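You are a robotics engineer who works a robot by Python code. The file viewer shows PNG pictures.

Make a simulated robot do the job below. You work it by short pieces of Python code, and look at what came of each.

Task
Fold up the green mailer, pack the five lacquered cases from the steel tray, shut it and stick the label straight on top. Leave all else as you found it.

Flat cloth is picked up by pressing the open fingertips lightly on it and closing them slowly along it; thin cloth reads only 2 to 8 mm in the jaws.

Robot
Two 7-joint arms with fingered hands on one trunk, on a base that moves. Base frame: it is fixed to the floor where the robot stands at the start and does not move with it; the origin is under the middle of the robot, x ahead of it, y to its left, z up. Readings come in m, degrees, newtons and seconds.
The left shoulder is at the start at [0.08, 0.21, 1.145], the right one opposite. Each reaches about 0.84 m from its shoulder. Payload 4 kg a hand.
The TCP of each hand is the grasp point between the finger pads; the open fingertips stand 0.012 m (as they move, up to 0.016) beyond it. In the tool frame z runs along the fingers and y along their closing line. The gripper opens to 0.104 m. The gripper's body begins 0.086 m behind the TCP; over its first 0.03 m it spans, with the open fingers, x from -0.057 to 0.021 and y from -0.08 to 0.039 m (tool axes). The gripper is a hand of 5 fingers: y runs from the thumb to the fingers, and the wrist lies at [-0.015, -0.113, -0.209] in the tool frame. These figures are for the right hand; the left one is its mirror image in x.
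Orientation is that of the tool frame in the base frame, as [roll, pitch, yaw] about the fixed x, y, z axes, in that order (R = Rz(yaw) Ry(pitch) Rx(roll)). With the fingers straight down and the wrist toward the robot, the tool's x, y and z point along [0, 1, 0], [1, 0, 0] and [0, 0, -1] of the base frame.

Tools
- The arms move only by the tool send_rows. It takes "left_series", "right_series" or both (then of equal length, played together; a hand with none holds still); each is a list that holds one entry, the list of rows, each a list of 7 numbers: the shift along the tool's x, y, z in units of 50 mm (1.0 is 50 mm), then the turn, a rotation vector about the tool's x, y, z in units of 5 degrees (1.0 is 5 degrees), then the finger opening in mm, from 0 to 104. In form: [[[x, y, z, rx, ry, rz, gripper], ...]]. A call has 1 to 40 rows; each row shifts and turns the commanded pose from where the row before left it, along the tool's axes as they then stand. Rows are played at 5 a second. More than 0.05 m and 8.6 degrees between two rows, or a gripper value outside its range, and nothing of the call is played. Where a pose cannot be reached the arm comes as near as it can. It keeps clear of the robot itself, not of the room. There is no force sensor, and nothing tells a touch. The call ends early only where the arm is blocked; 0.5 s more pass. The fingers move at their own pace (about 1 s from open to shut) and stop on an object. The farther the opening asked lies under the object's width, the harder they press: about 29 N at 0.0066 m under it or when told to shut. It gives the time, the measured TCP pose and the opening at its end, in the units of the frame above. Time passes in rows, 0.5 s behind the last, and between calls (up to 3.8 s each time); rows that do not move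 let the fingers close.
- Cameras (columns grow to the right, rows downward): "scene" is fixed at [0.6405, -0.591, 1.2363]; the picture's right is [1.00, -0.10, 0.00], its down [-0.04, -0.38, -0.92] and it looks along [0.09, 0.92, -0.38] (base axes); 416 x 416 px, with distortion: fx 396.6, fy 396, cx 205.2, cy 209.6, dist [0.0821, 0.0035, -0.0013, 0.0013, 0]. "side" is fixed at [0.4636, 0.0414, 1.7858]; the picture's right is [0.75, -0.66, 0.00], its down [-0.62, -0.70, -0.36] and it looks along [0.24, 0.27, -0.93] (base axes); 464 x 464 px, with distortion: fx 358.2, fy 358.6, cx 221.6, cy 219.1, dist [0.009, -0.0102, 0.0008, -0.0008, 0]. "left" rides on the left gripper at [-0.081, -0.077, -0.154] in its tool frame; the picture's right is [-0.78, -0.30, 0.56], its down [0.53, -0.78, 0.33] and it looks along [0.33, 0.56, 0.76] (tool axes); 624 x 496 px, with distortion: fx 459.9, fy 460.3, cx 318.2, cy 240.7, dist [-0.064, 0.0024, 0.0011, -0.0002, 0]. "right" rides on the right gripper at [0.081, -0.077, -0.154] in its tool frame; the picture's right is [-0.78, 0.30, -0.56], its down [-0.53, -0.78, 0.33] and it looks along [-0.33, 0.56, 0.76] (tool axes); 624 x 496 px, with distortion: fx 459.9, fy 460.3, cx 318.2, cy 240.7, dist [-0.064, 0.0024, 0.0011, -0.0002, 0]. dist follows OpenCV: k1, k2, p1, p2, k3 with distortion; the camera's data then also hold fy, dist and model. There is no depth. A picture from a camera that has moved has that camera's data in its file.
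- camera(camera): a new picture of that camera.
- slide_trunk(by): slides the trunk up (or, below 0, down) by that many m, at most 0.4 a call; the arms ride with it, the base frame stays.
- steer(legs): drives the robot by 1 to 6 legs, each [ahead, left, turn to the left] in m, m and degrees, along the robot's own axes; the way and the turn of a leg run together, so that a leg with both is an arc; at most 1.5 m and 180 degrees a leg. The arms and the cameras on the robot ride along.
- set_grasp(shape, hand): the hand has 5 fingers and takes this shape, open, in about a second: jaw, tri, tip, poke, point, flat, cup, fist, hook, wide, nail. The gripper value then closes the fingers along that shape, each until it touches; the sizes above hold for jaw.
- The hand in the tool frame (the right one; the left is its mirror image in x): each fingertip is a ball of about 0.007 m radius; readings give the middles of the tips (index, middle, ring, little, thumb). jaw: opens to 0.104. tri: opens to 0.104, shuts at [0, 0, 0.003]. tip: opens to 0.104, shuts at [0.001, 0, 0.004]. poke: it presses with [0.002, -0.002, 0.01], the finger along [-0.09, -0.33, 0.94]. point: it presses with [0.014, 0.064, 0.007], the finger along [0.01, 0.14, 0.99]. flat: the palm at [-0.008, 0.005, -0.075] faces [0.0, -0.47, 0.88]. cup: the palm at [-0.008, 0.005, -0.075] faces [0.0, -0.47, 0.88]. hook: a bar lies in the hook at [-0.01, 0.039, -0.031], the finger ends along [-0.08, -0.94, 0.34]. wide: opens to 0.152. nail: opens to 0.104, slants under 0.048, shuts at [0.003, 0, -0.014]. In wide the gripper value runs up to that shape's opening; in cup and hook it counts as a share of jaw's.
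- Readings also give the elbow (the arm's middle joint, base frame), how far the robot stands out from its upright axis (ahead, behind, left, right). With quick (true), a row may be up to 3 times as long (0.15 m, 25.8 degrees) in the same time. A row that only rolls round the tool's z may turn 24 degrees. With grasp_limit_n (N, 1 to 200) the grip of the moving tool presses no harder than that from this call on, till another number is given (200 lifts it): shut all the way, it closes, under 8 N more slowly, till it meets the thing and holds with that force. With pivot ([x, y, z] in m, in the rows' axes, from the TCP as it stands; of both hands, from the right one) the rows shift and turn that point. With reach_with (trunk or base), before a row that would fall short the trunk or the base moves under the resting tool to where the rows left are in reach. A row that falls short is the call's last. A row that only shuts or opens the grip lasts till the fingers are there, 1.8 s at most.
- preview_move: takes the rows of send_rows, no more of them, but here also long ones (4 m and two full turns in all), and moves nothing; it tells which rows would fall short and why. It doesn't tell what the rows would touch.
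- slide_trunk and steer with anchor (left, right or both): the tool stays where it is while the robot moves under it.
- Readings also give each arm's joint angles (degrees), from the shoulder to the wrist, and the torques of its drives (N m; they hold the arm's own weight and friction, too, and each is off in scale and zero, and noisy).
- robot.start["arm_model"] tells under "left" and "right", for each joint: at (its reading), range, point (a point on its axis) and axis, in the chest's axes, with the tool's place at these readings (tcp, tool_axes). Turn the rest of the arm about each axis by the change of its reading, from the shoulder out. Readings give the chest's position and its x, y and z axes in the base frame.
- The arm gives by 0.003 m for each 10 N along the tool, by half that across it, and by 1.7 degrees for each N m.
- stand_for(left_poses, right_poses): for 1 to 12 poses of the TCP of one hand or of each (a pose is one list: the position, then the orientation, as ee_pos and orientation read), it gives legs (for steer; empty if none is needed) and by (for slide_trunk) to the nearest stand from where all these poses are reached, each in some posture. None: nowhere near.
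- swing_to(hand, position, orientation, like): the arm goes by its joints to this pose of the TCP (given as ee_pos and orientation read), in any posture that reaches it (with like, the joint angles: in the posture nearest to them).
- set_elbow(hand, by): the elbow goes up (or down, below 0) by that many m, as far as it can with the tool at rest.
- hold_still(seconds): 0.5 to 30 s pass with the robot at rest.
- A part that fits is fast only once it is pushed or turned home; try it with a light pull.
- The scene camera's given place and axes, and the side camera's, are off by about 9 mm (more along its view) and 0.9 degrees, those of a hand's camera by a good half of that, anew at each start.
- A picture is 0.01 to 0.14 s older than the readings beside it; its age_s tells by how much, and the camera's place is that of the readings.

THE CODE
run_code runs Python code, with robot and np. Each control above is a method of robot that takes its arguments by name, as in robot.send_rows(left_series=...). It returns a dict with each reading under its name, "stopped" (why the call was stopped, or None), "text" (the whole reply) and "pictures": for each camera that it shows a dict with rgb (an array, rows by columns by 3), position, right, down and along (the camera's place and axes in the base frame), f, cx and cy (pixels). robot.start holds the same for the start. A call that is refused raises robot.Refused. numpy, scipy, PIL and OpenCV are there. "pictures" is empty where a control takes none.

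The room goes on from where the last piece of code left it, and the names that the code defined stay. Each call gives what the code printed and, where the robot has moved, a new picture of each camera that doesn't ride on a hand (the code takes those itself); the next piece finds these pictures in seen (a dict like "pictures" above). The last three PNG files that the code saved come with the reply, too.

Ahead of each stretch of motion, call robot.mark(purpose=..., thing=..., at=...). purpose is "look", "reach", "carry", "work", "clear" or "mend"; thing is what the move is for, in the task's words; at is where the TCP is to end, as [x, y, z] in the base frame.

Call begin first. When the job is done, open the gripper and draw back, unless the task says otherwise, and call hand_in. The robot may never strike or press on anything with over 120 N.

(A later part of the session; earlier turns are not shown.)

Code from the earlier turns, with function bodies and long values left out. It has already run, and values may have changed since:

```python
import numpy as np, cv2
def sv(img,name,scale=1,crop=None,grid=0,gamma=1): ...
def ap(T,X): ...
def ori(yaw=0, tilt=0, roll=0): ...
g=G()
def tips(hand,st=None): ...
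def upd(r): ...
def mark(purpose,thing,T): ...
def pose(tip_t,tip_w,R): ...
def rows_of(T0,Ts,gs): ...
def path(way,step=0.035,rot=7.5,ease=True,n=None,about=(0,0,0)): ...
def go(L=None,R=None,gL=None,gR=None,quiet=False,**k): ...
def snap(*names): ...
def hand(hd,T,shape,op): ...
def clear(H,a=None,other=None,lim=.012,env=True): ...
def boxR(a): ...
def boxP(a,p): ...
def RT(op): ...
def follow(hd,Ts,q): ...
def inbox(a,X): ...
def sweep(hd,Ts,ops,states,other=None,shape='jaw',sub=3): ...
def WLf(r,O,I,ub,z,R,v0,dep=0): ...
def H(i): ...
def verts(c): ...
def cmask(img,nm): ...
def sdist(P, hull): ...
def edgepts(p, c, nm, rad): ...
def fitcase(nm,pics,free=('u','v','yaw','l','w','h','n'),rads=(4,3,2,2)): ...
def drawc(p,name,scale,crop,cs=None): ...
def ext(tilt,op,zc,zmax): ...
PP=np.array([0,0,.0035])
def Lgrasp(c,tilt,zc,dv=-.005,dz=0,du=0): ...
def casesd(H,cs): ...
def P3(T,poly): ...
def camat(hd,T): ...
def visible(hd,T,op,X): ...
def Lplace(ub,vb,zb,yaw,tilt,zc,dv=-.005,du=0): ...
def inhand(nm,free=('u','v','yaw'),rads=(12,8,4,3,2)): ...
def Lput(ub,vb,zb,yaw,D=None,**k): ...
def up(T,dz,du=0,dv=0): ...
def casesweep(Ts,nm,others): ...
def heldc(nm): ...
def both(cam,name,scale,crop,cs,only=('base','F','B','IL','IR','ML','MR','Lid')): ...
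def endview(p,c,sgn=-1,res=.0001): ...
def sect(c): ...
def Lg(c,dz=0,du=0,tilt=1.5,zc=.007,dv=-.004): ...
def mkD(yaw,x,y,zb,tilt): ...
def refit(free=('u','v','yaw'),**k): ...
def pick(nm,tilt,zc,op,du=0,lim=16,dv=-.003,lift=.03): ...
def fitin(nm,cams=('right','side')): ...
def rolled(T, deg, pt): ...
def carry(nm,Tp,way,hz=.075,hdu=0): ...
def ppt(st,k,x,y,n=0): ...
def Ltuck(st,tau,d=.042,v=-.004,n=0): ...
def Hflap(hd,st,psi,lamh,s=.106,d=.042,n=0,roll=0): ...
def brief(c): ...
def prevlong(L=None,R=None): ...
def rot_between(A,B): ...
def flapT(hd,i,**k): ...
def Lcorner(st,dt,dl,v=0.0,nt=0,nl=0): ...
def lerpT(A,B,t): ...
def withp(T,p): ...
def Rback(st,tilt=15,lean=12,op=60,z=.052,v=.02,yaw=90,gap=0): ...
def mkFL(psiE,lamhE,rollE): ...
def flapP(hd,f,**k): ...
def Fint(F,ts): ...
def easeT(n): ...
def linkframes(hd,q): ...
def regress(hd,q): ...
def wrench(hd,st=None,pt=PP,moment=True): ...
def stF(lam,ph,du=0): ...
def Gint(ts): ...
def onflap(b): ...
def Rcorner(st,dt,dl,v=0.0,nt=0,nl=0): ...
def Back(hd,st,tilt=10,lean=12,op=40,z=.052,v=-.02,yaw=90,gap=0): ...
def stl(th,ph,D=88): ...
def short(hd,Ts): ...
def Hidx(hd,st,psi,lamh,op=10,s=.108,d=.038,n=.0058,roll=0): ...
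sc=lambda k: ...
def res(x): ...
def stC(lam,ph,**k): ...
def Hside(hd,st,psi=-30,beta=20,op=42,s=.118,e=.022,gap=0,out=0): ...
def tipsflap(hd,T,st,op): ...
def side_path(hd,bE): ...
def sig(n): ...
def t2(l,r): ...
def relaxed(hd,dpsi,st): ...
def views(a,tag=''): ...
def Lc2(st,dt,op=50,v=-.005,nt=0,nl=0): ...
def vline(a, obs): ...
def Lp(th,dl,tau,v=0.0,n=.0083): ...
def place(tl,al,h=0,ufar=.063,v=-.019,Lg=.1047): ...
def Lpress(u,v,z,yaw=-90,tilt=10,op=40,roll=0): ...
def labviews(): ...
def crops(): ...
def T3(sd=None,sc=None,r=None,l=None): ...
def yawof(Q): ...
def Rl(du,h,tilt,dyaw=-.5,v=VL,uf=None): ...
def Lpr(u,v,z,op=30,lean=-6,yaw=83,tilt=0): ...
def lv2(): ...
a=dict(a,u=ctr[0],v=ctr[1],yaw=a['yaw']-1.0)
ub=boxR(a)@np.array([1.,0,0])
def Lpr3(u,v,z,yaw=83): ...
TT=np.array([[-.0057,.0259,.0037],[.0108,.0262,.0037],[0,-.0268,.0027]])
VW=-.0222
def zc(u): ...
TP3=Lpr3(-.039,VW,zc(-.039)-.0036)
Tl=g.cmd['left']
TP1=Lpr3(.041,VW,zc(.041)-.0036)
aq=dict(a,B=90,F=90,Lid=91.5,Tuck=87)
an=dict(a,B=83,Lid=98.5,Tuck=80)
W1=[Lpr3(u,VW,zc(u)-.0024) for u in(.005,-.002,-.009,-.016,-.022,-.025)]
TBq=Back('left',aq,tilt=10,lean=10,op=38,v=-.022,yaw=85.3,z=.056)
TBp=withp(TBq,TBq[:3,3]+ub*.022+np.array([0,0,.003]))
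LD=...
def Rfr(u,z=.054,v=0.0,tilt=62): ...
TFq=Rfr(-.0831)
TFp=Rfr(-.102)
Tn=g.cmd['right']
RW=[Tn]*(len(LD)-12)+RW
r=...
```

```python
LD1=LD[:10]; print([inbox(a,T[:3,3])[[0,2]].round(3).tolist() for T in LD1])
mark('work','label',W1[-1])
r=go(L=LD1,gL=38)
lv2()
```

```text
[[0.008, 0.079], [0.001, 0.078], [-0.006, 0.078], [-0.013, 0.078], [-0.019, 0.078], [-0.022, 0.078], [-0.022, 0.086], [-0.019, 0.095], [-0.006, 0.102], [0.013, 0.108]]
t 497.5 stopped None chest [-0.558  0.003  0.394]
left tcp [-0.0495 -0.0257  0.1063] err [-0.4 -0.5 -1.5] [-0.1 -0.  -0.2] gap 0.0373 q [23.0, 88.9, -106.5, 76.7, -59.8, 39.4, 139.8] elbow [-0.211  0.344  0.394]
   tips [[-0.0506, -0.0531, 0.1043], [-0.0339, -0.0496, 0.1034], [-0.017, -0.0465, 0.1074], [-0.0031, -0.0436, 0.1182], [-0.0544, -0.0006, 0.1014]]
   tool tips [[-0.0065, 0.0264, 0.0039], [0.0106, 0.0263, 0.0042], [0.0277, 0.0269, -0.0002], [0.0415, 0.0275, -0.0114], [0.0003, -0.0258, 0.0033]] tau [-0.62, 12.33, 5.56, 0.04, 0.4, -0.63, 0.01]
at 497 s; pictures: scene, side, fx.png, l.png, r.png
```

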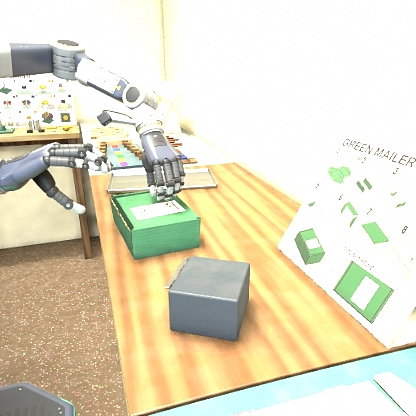

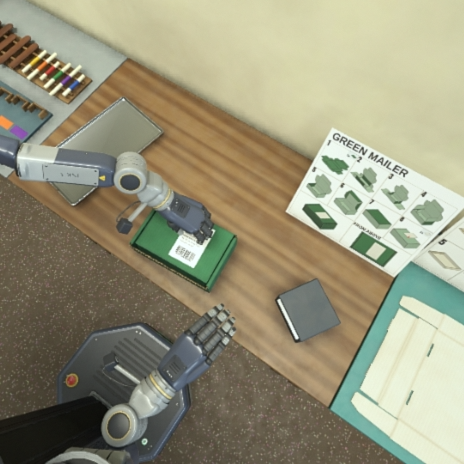

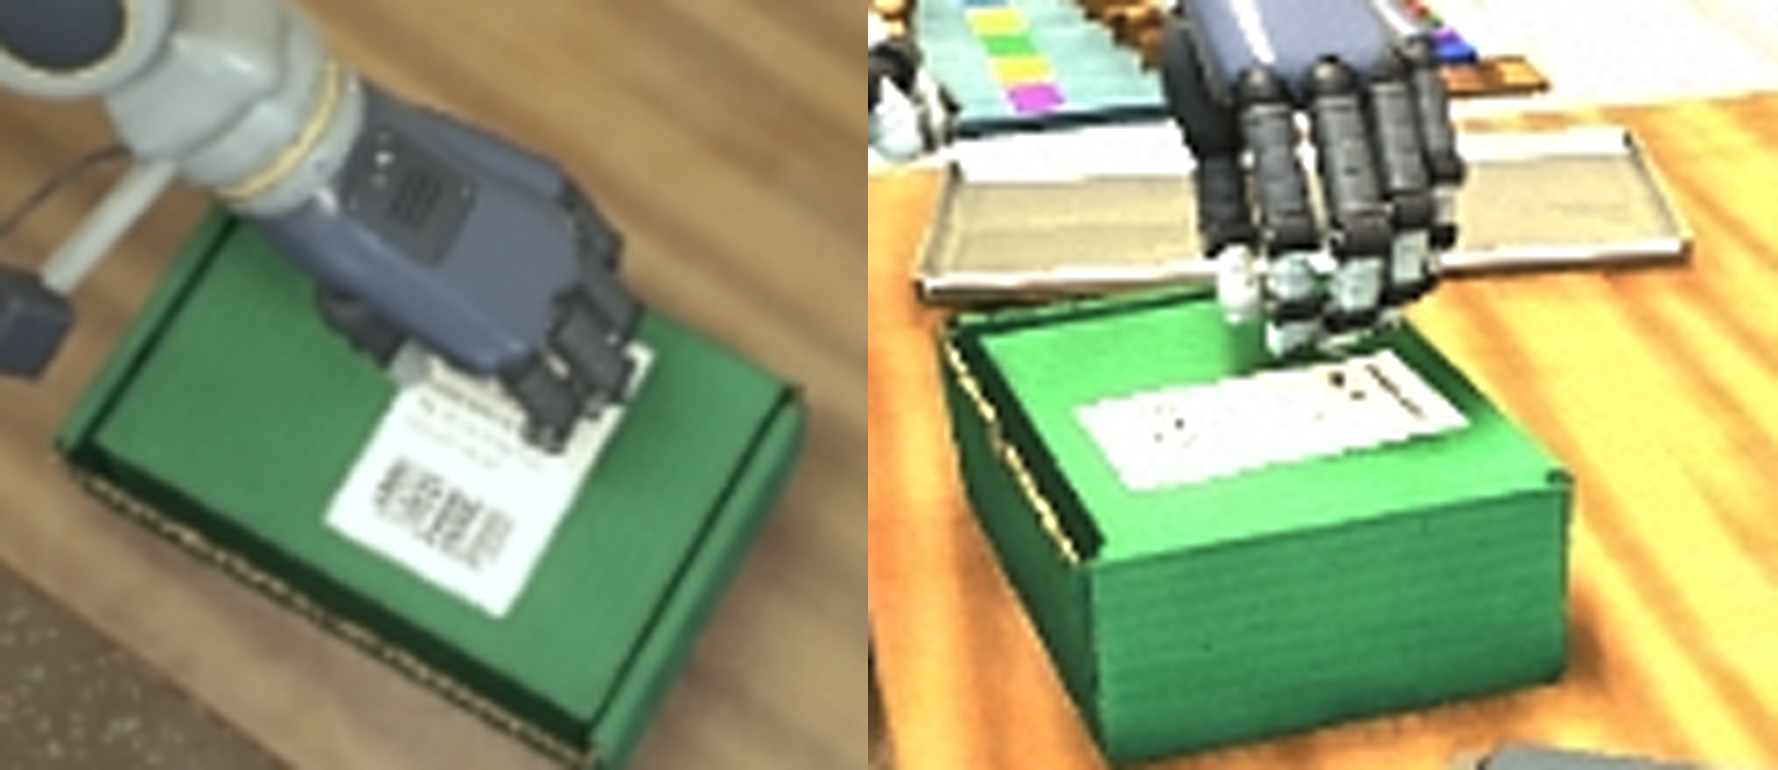

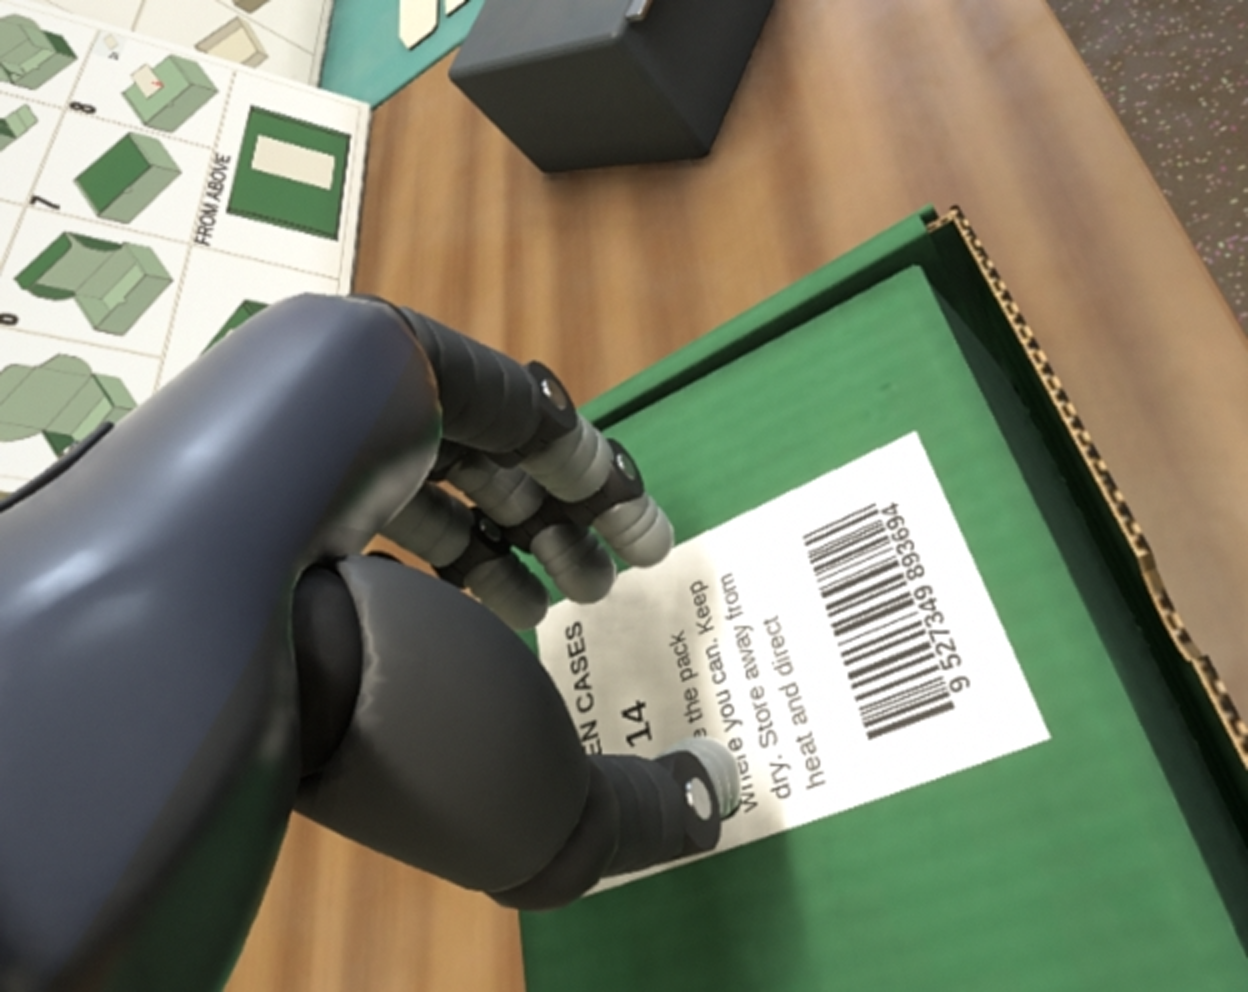

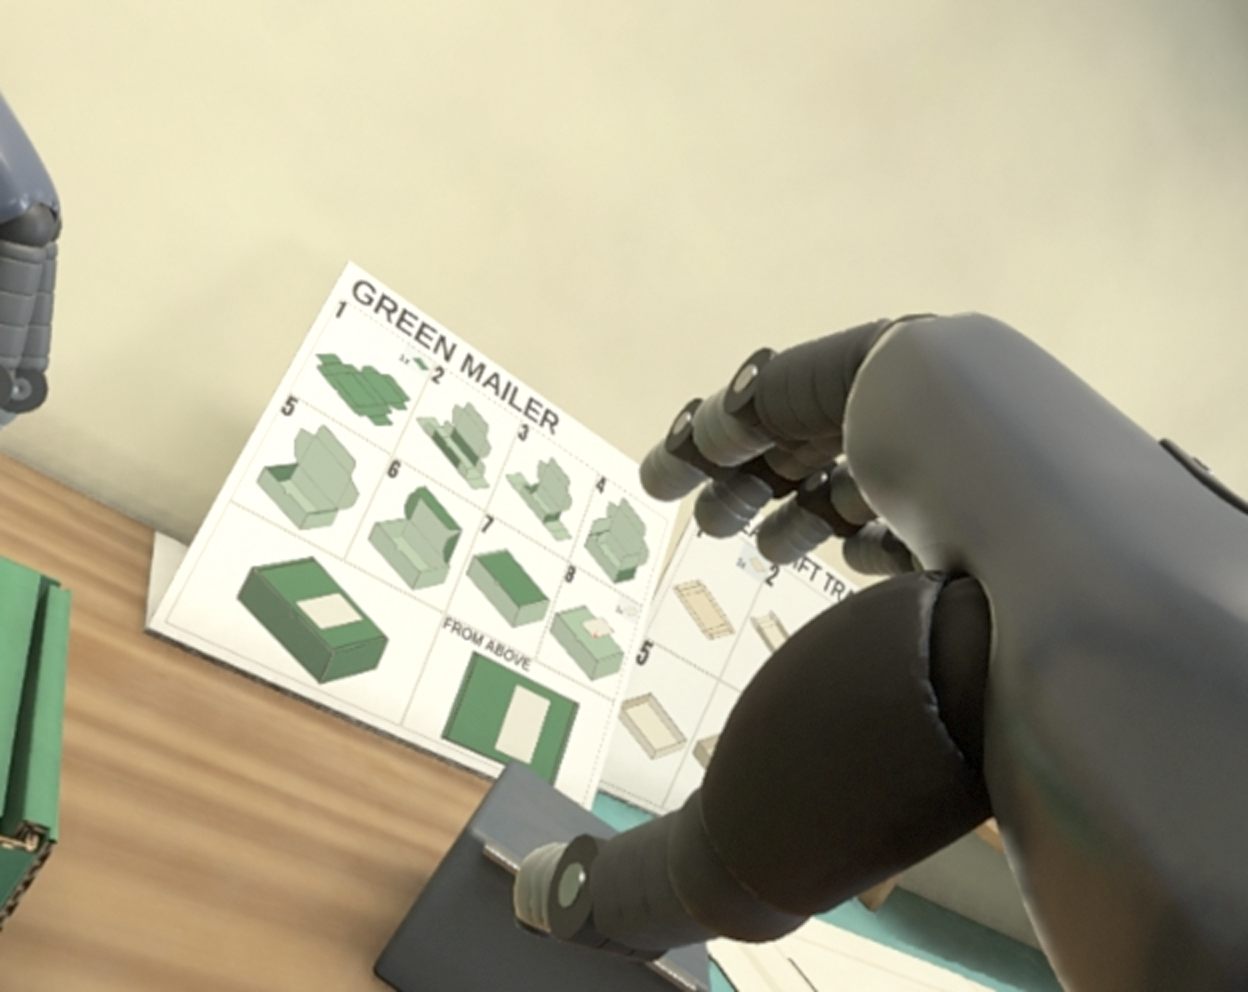

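```python
LD2=path([g.cmd['left'],withp(lerpT(W1[-1],TBq,.55),boxP(a,[.06,-.010,.113])),withp(lerpT(W1[-1],TBq,.9),boxP(a,[.107,0,.092])),TBp],n=11)
RW=path([g.cmd['right'],withp(lerpT(g.cmd['right'],TFp,.6),[-.18,-.07,.135]),TFp],n=11)
sweep('left',LD2,38,an); sweep('right',RW,80,an,other=hand('left',LD2[5],'jaw',38))
r=robot.preview_move(left_series=[rows_of(g.cmd['left'],LD2,[38]*11)],right_series=[rows_of(g.cmd['right'],RW,[80]*11)]); print(r['text'][:40])
if 'short' not in r['text']:
    mark('reach','front and back walls of the green mailer',TFq)
    r=go(L=LD2,R=RW,gL=38,gR=80)
    snap(); views(an)
    print(inbox(a,tips('left')).round(4),inbox(a,tips('right')).round(4))
```

```text
{}
{}
every row is in reach
left fingertips at
t 500.6 stopped None chest [-0.558  0.003  0.394]
left tcp [0.0437 0.0062 0.0574] err [-0.2  0.5 -1.2] [ 0.1 -0.5  0. ] gap 0.0373 q [11.1, 74.9, -93.5, 32.3, -46.5, 62.9, 108.1] elbow [-0.201  0.287  0.318]
   tips [[0.0421, -0.0212, 0.0588], [0.0586, -0.0182, 0.0557], [0.0759, -0.0151, 0.0573], [0.091, -0.0112, 0.066], [0.0385, 0.0306, 0.0501]]
   tool tips [[-0.0065, 0.0264, 0.0039], [0.0106, 0.0263, 0.0042], [0.0277, 0.0269, -0.0002], [0.0415, 0.0275, -0.0114], [0.0003, -0.0258, 0.0033]] tau [0.09, 15.82, 3.63, 1.31, 0.88, -0.05, 0.04]
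right tcp [-0.1445 -0.0163  0.0982] err [ 0.9 -0.2  0.6] [-0.   0.3 -0.2] gap 0.0816 q [-37.5, -19.4, -13.6, 101.3, -113.6, -48.8, 108.4] elbow [-0.572 -0.282  0.118]
   tips [[-0.1201, -0.008, 0.1371], [-0.1184, -0.0249, 0.1373], [-0.119, -0.0426, 0.1406], [-0.131, -0.0573, 0.1472], [-0.1645, -0.0177, 0.0548]]
   tool tips [[0.0062, 0.0461, 0.0036], [-0.0108, 0.0464, 0.0037], [-0.0284, 0.0483, 0.0003], [-0.042, 0.0478, -0.0145], [0.0003, -0.0477, 0.0029]] tau [0.72, 2.72, -0.48, 6.75, -1.05, -0.3, -0.22]
[[ 0.1045 -0.0219  0.0588]
 [ 0.1213 -0.0204  0.0557]
 [ 0.1388 -0.0189  0.0573]
 [ 0.1541 -0.0164  0.066 ]
 [ 0.1056  0.03    0.0501]] [[-5.580e-02  5.900e-03  1.371e-01]
 [-5.570e-02 -1.110e-02  1.373e-01]
 [-5.780e-02 -2.870e-02  1.406e-01]
 [-7.110e-02 -4.230e-02  1.472e-01]
 [-1.009e-01  1.000e-04  5.480e-02]]
at 501 s; pictures: scene, side, fx.png, lr.png
```

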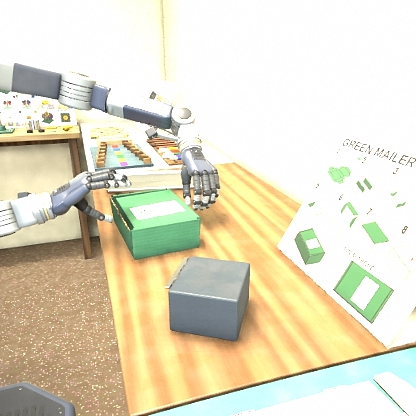

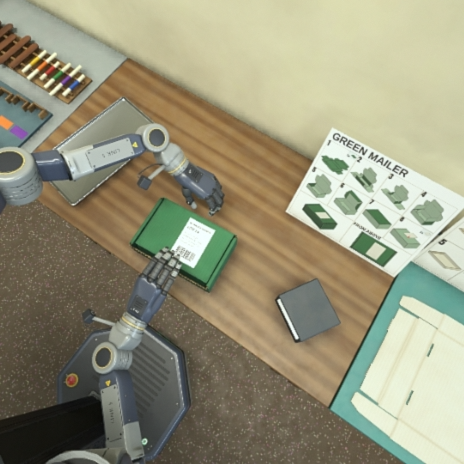

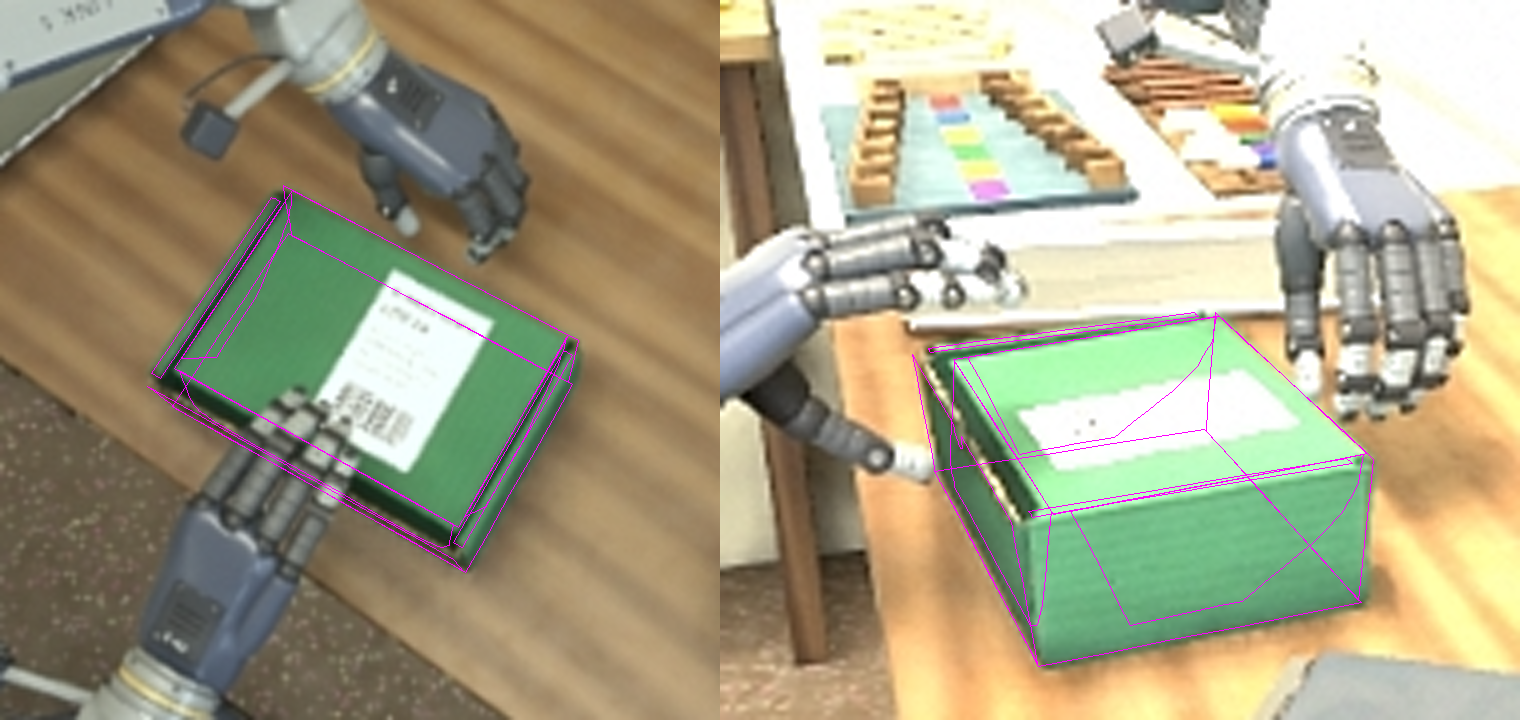

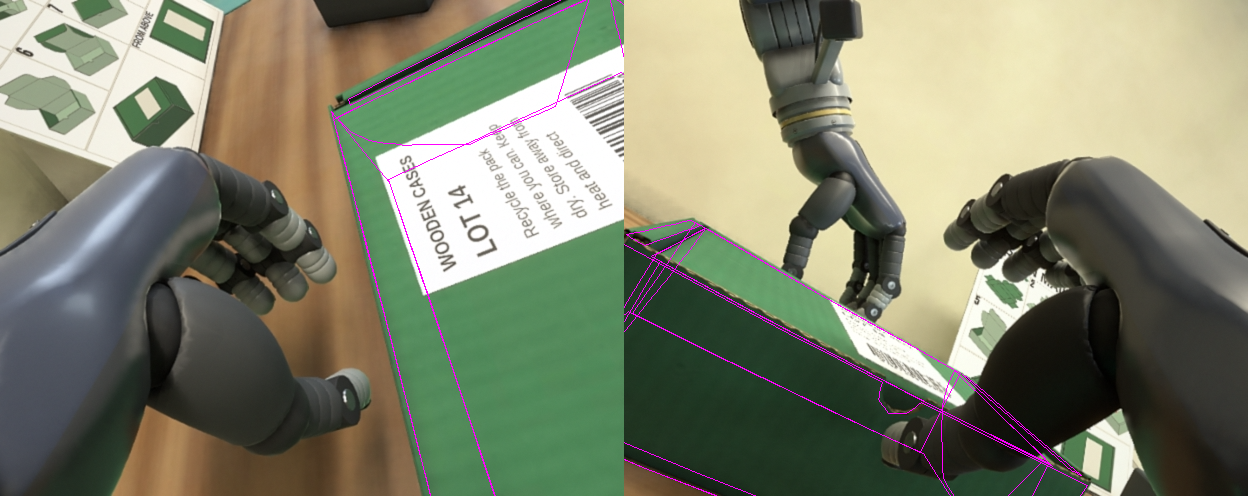

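```python
def Lb(d): return withp(TBq,TBq[:3,3]+ub*d)
dl_=[.018,.012,.008,.005,.002,-.001,-.003,-.003,-.003]; ur=[-.098,-.092,-.088,-.086,-.084,-.082,-.0805,-.0805,-.0805]
LS=[Lb(d) for d in dl_]; RS=[Rfr(u) for u in ur]
r=robot.preview_move(left_series=[rows_of(g.cmd['left'],LS,[38]*9)],right_series=[rows_of(g.cmd['right'],RS,[80]*9)]); print(r['text'][:40])
if 'short' not in r['text']:
    mark('work','front and back walls of the green mailer',RS[-1])
    r=go(L=LS,R=RS,gL=38,gR=80)
    snap(); views(aq)
    print(inbox(a,tips('left')).round(4)[[0,4]],inbox(a,tips('right')).round(4)[4],wrench('left'),wrench('right'))
    sv(g.pics['scene']['rgb'],'s2.png',9,(100,180,215,265),gamma=1.6)
```

```text
every row is in reach
left fingertips at
t 502.9 stopped None chest [-0.558  0.003  0.394]
left tcp [0.0209 0.0052 0.0558] err [1.9 1.8 0.2] [ 0.1 -0.8  0.2] gap 0.0378 q [16.5, 74.6, -95.7, 43.4, -48.5, 57.9, 112.3] elbow [-0.206  0.313  0.314]
   tips [[0.0194, -0.0222, 0.0572], [0.0359, -0.0192, 0.0542], [0.0532, -0.0159, 0.0558], [0.0682, -0.0121, 0.0646], [0.0155, 0.0307, 0.0481]]
   tool tips [[-0.0065, 0.0264, 0.0039], [0.0106, 0.0263, 0.0042], [0.0277, 0.0269, -0.0002], [0.0415, 0.0275, -0.0114], [0.0004, -0.0269, 0.0035]] tau [-1.52, 13.29, 3.45, 2.8, 1.07, 1.11, 0.21]
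right tcp [-0.1249 -0.0133  0.0975] err [-0.9  0.8 -0.1] [-0.2  0.6 -0.3] gap 0.0833 q [-36.5, -16.6, -12.1, 100.0, -111.9, -45.8, 107.4] elbow [-0.563 -0.273  0.113]
   tips [[-0.1003, -0.005, 0.1362], [-0.0987, -0.0219, 0.1365], [-0.0992, -0.0396, 0.1398], [-0.1113, -0.0542, 0.1465], [-0.1463, -0.0153, 0.0529]]
   tool tips [[0.0062, 0.0461, 0.0036], [-0.0108, 0.0464, 0.0037], [-0.0284, 0.0483, 0.0003], [-0.042, 0.0478, -0.0145], [-0.0001, -0.0494, 0.0025]] tau [0.97, 5.3, 0.7, 5.88, -1.0, -0.23, -0.13]
[[ 0.0818 -0.0208  0.0572]
 [ 0.0827  0.0321  0.0481]] [-0.0826  0.0009  0.0529] (array([-4.9, -0.3,  0.5]), array([ 0.62, -0.03,  0.02])) (array([ 8. ,  1.1, -2.7]), array([ 0.05, -0.7 ,  0.  ]))
at 503 s; pictures: scene, side, fx.png, lr.png, s2.png
```

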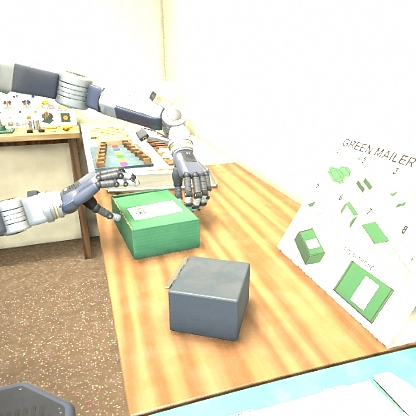

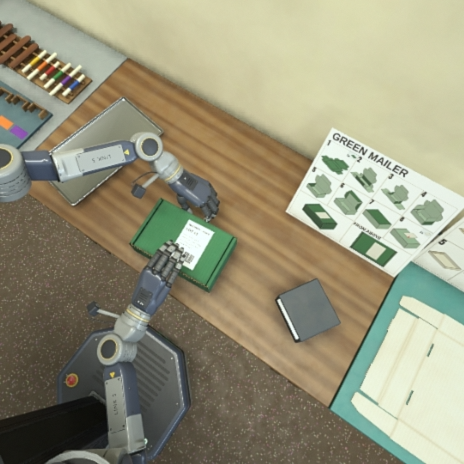

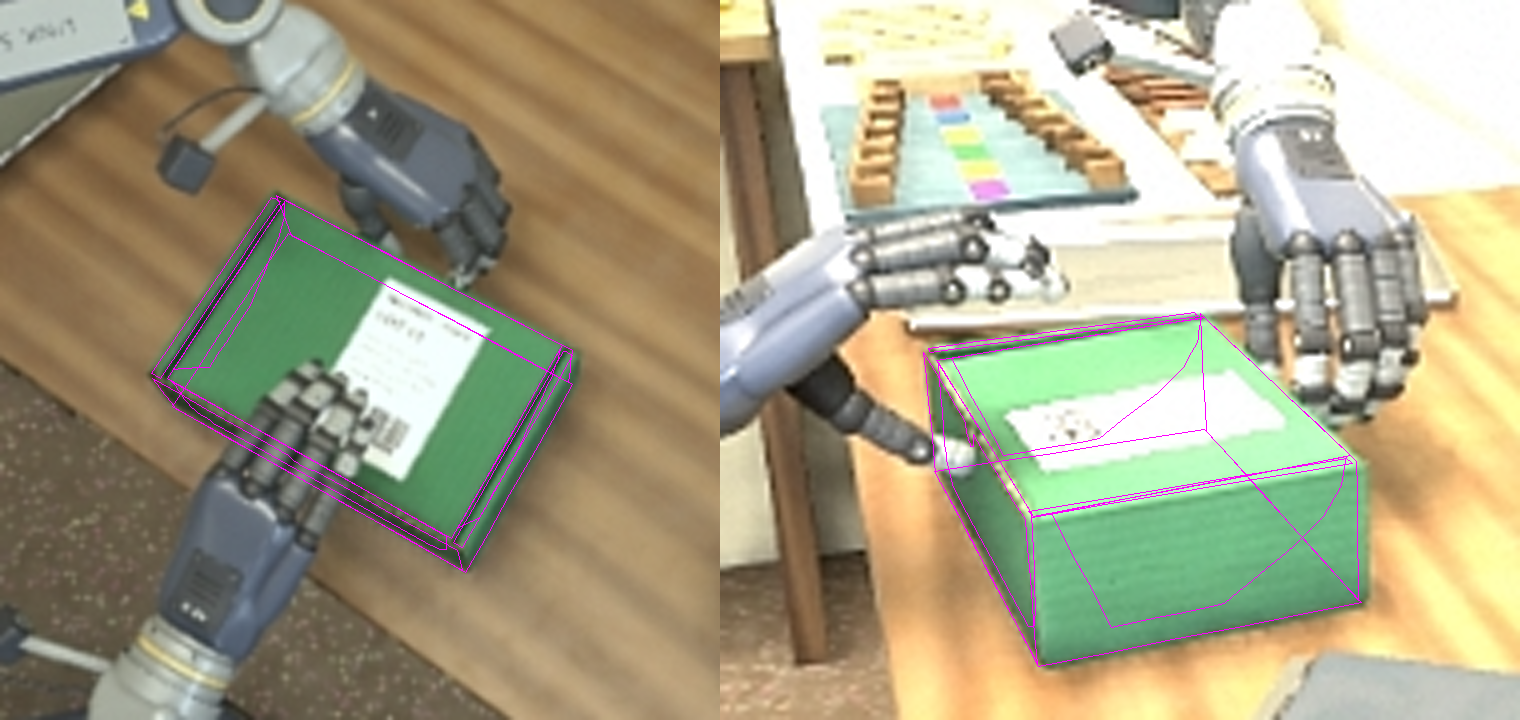

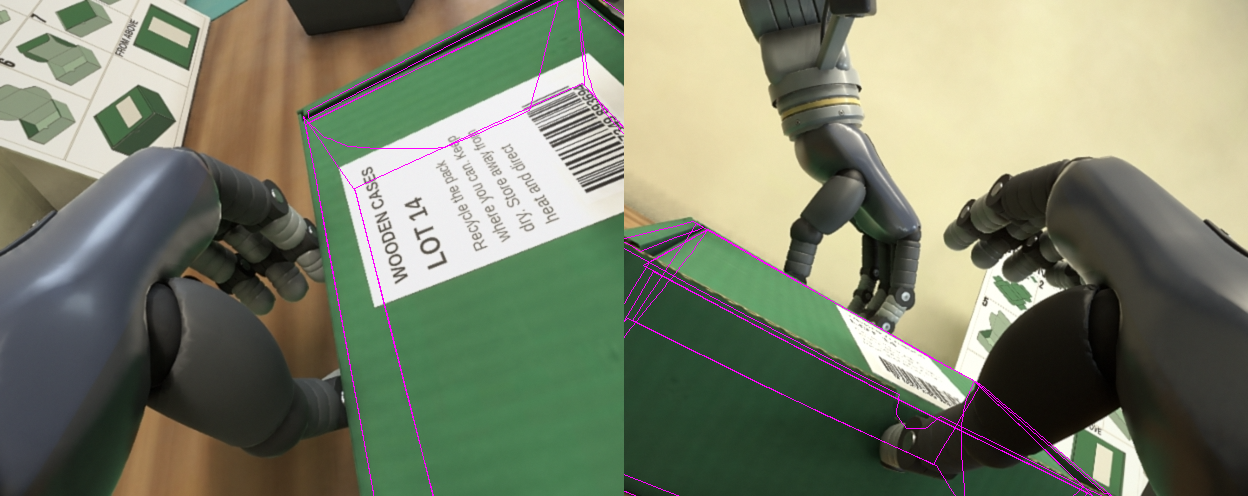

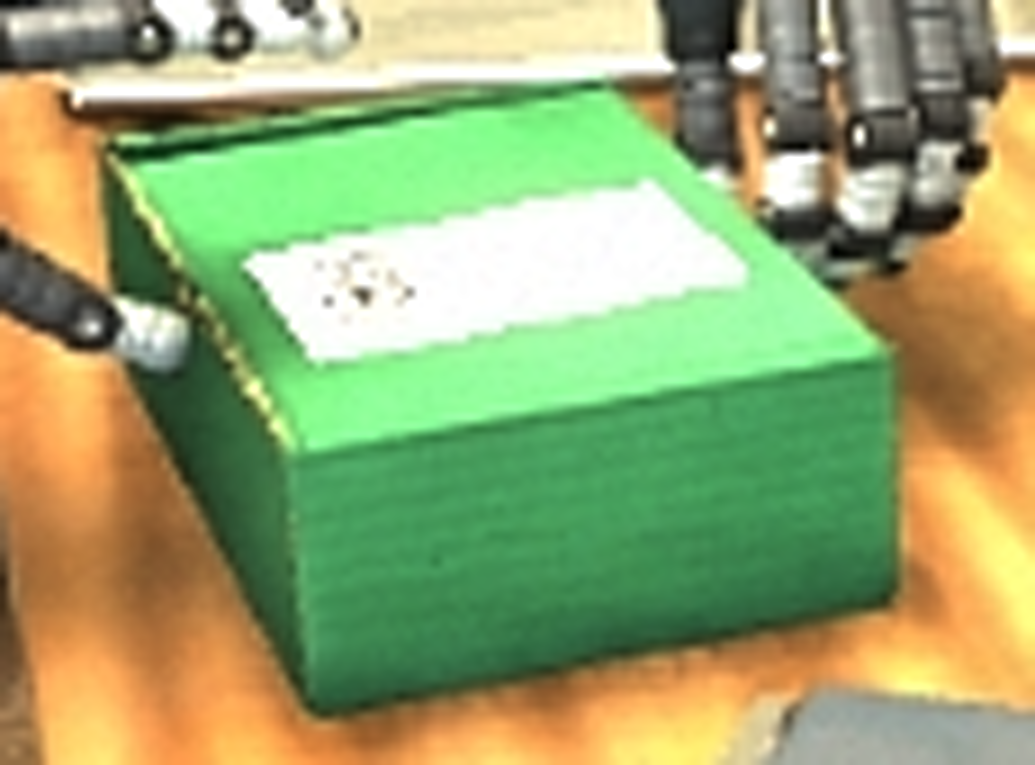

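```python
upd(robot.hold_still(seconds=6))
dl_=[-.002,0,.003,.007,.013,.020]; ur=[-.0815,-.0835,-.0865,-.091,-.097,-.104]
LS=[Lb(d) for d in dl_]; RS=[Rfr(u) for u in ur]
mark('clear','green mailer',RS[-1])
r=go(L=LS,R=RS,gL=38,gR=80)
snap(); sv(g.pics['scene']['rgb'],'s2.png',9,(100,180,215,265),gamma=1.6); sv(g.pics['side']['rgb'],'s0.png',8,(122,185,246,300)); sv(g.pics['left']['rgb'],'l.png',2)
```

```text
t 510.7 stopped None chest [-0.558  0.003  0.394]
left tcp [0.0413 0.0063 0.054 ] err [-0.6  0.8 -1.6] [ 0.  -0.3 -0.1] gap 0.0364 q [11.4, 74.5, -93.6, 33.0, -46.7, 62.5, 108.2] elbow [-0.201  0.289  0.318]
   tips [[0.0397, -0.0213, 0.0558], [0.0562, -0.0181, 0.0523], [0.0735, -0.015, 0.0538], [0.0885, -0.0112, 0.0624], [0.0358, 0.0318, 0.0465]]
   tool tips [[-0.0065, 0.0267, 0.0036], [0.0106, 0.0263, 0.0042], [0.0277, 0.0269, -0.0002], [0.0415, 0.0275, -0.0114], [0.0002, -0.0269, 0.0033]] tau [0.07, 15.97, 3.56, 1.31, 0.84, -0.18, 0.06]
right tcp [-0.1466 -0.016   0.0992] err [0.8 0.3 1.6] [-0.1  0.1 -0.3] gap 0.0829 q [-37.9, -19.8, -13.8, 101.4, -113.7, -49.3, 108.5] elbow [-0.575 -0.284  0.118]
   tips [[-0.1223, -0.0077, 0.1382], [-0.1207, -0.0246, 0.1384], [-0.1213, -0.0423, 0.1417], [-0.1334, -0.057, 0.1483], [-0.1662, -0.0177, 0.0558]]
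   tool tips [[0.0062, 0.0461, 0.0036], [-0.0108, 0.0464, 0.0037], [-0.0284, 0.0483, 0.0003], [-0.042, 0.0478, -0.0145], [0.0, -0.0475, 0.0031]] tau [0.48, 2.49, -0.13, 6.58, -1.13, -0.22, -0.14]
at 511 s; pictures: scene, side, s2.png, s0.png, l.png
```

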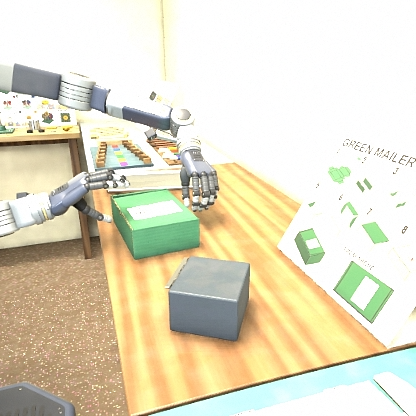

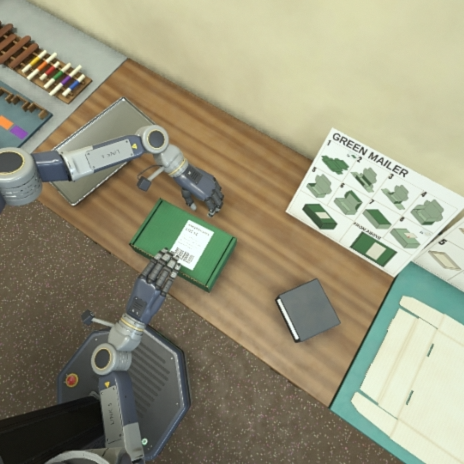

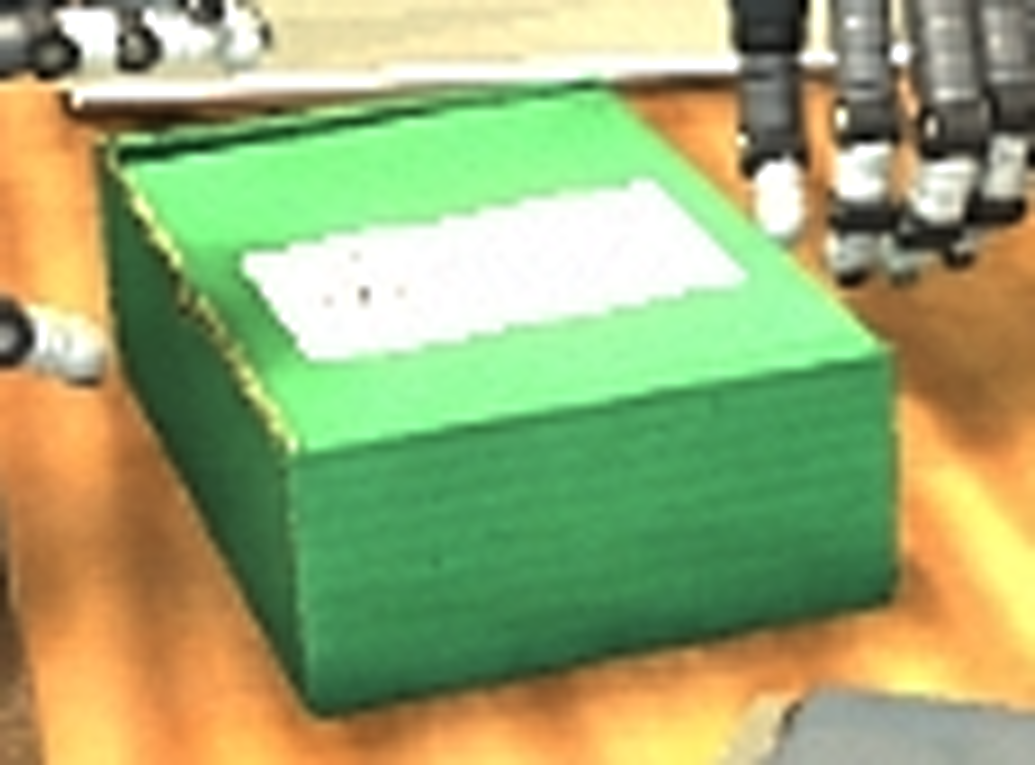

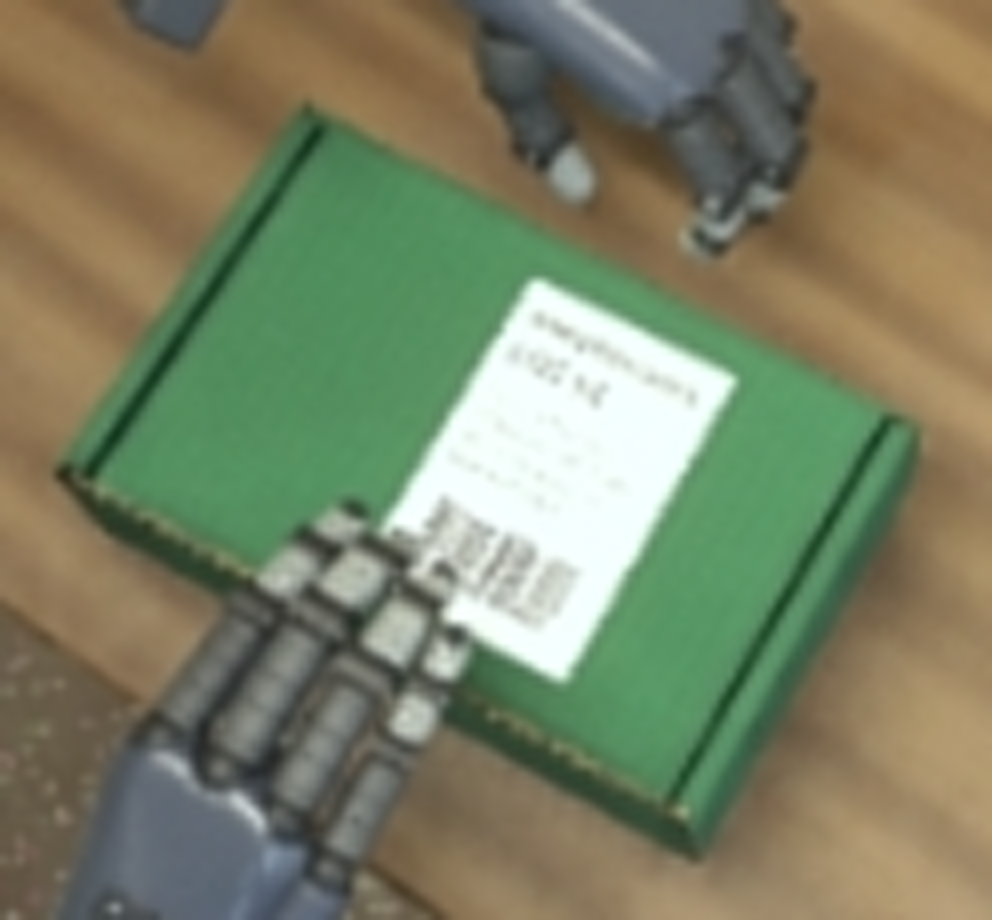

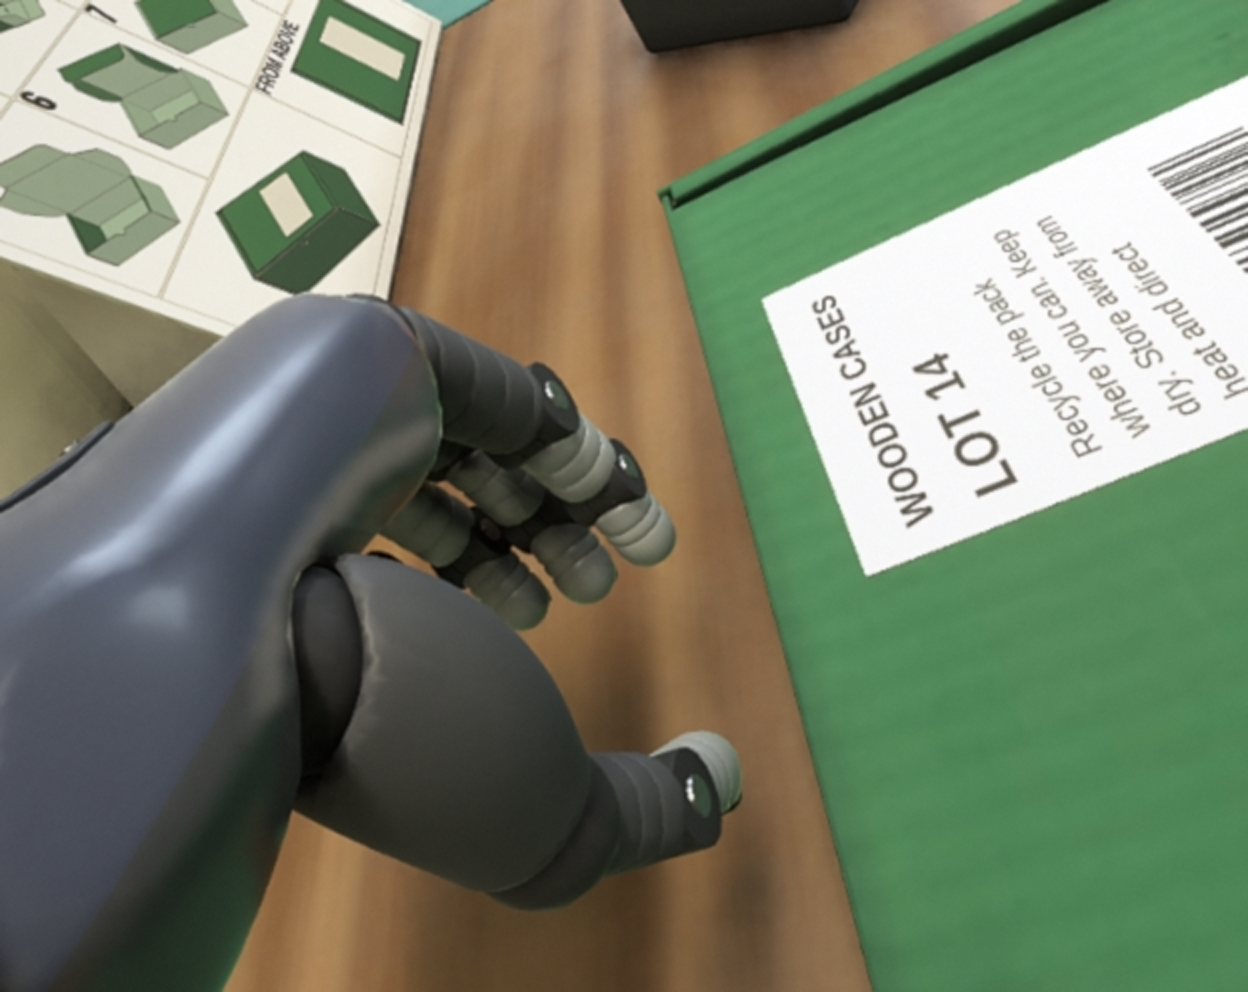

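```python
Tl=g.cmd['left']; Tn=g.cmd['right']
TLr=pose(PP,[-.05,.20,.24],ori(-72,18)); TRr=pose(PP,[-.195,-.20,.19],ori(-10,58))
LD=path([Tl,withp(lerpT(Tl,TLr,.25),[.046,.035,.125]),TLr],n=11); opsL=list(np.linspace(38,95,11))
RW=path([Tn,withp(lerpT(Tn,TRr,.35),[-.175,-.065,.14]),TRr],n=11); ops=list(np.linspace(80,95,11))
print([clear(hand('left',T,'jaw',o),aq,lim=.02) for T,o in zip(LD,opsL)]); print([clear(hand('right',T,'jaw',o),aq,lim=.02) for T,o in zip(RW,ops)])
print(follow('left',LD,g.st['left_joint angles']),follow('right',RW,g.st['right_joint angles']))
r=robot.preview_move(left_series=[rows_of(g.cmd['left'],LD,opsL)],right_series=[rows_of(g.cmd['right'],RW,ops)]); print(r['text'][:160])
ok='short' not in r['text'] and all(min([v[-1] for v in clear(hand(h,T,'jaw',o),aq,lim=.02).values()]+[99])>8 for h,Ts,os_ in(('left',LD,opsL),('right',RW,ops)) for T,o in zip(Ts,os_))
if ok:
    mark('clear','green mailer',TRr)
    r=go(L=LD,R=RW,gL=opsL,gR=ops)
    upd(robot.hold_still(seconds=8))
    snap(); sv(g.pics['scene']['rgb'],'s2.png',9,(100,180,215,265),gamma=1.6); sv(g.pics['side']['rgb'],'s0.png',8,(122,185,246,300)); sv(g.pics['left']['rgb'],'l.png',2)
```

```text
[{}, {}, {}, {}, {}, {}, {}, {}, {}, {}, {}]
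[{}, {}, {}, {}, {}, {}, {}, {}, {}, {}, {}]
(array([ 63.86293028,  86.77384103, -83.72975581,  83.67044021,
       -47.59595526,  63.92371042, 118.65782186]), np.float64(0.0), 32) (array([ -38.97789508,  -50.02866864,    0.34163303,  134.29930631,
       -101.37166575,  -49.67212869,  101.85322584]), np.float64(0.0), 13)
every row is in reach
left fingertips at the last pose, as now bent (base frame): [[0.556, 0.507, 1.067], [0.57, 0.516, 1.067], [0.584, 0.524, 1.072], [0.595, 0
t 513.9 stopped None chest [-0.56   0.003  0.394]
left tcp [-0.0515  0.2025  0.2416] err [-1.2  1.4 -1.7] [-0.  -0.3 -0.2] gap 0.0965 q [64.4, 88.4, -85.7, 84.2, -45.3, 62.4, 117.2] elbow [-0.37   0.49   0.383]
   tips [[-0.0417, 0.1519, 0.2535], [-0.0251, 0.1549, 0.2547], [-0.0086, 0.161, 0.2587], [0.0027, 0.1725, 0.2751], [-0.0675, 0.2514, 0.2224]]
   tool tips [[-0.0061, 0.0523, 0.0045], [0.0106, 0.0548, 0.0042], [0.0282, 0.0553, 0.0002], [0.0426, 0.0532, -0.0176], [-0.0003, -0.0549, 0.0023]] tau [-0.18, 11.55, 5.83, -0.01, 0.9, -0.48, 0.05]
right tcp [-0.1964 -0.1994  0.1935] err [1.5 0.1 1.6] [-0.1  0.  -0. ] gap 0.0963 q [-32.8, -50.2, -1.4, 134.5, -104.2, -45.0, 103.2] elbow [-0.685 -0.338  0.215]
   tips [[-0.1637, -0.1989, 0.2383], [-0.1675, -0.2157, 0.237], [-0.1721, -0.2306, 0.2391], [-0.1897, -0.2441, 0.2487], [-0.2227, -0.1951, 0.1447]]
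   tool tips [[0.0061, 0.055, 0.0035], [-0.0111, 0.0535, 0.0035], [-0.0266, 0.0542, 0.0008], [-0.0429, 0.0544, -0.017], [-0.0003, -0.0555, 0.0033]] tau [0.06, -2.32, 0.26, 6.5, -1.01, -0.11, -0.18]
at 522 s; pictures: scene, side, s2.png, s0.png, l.png
```

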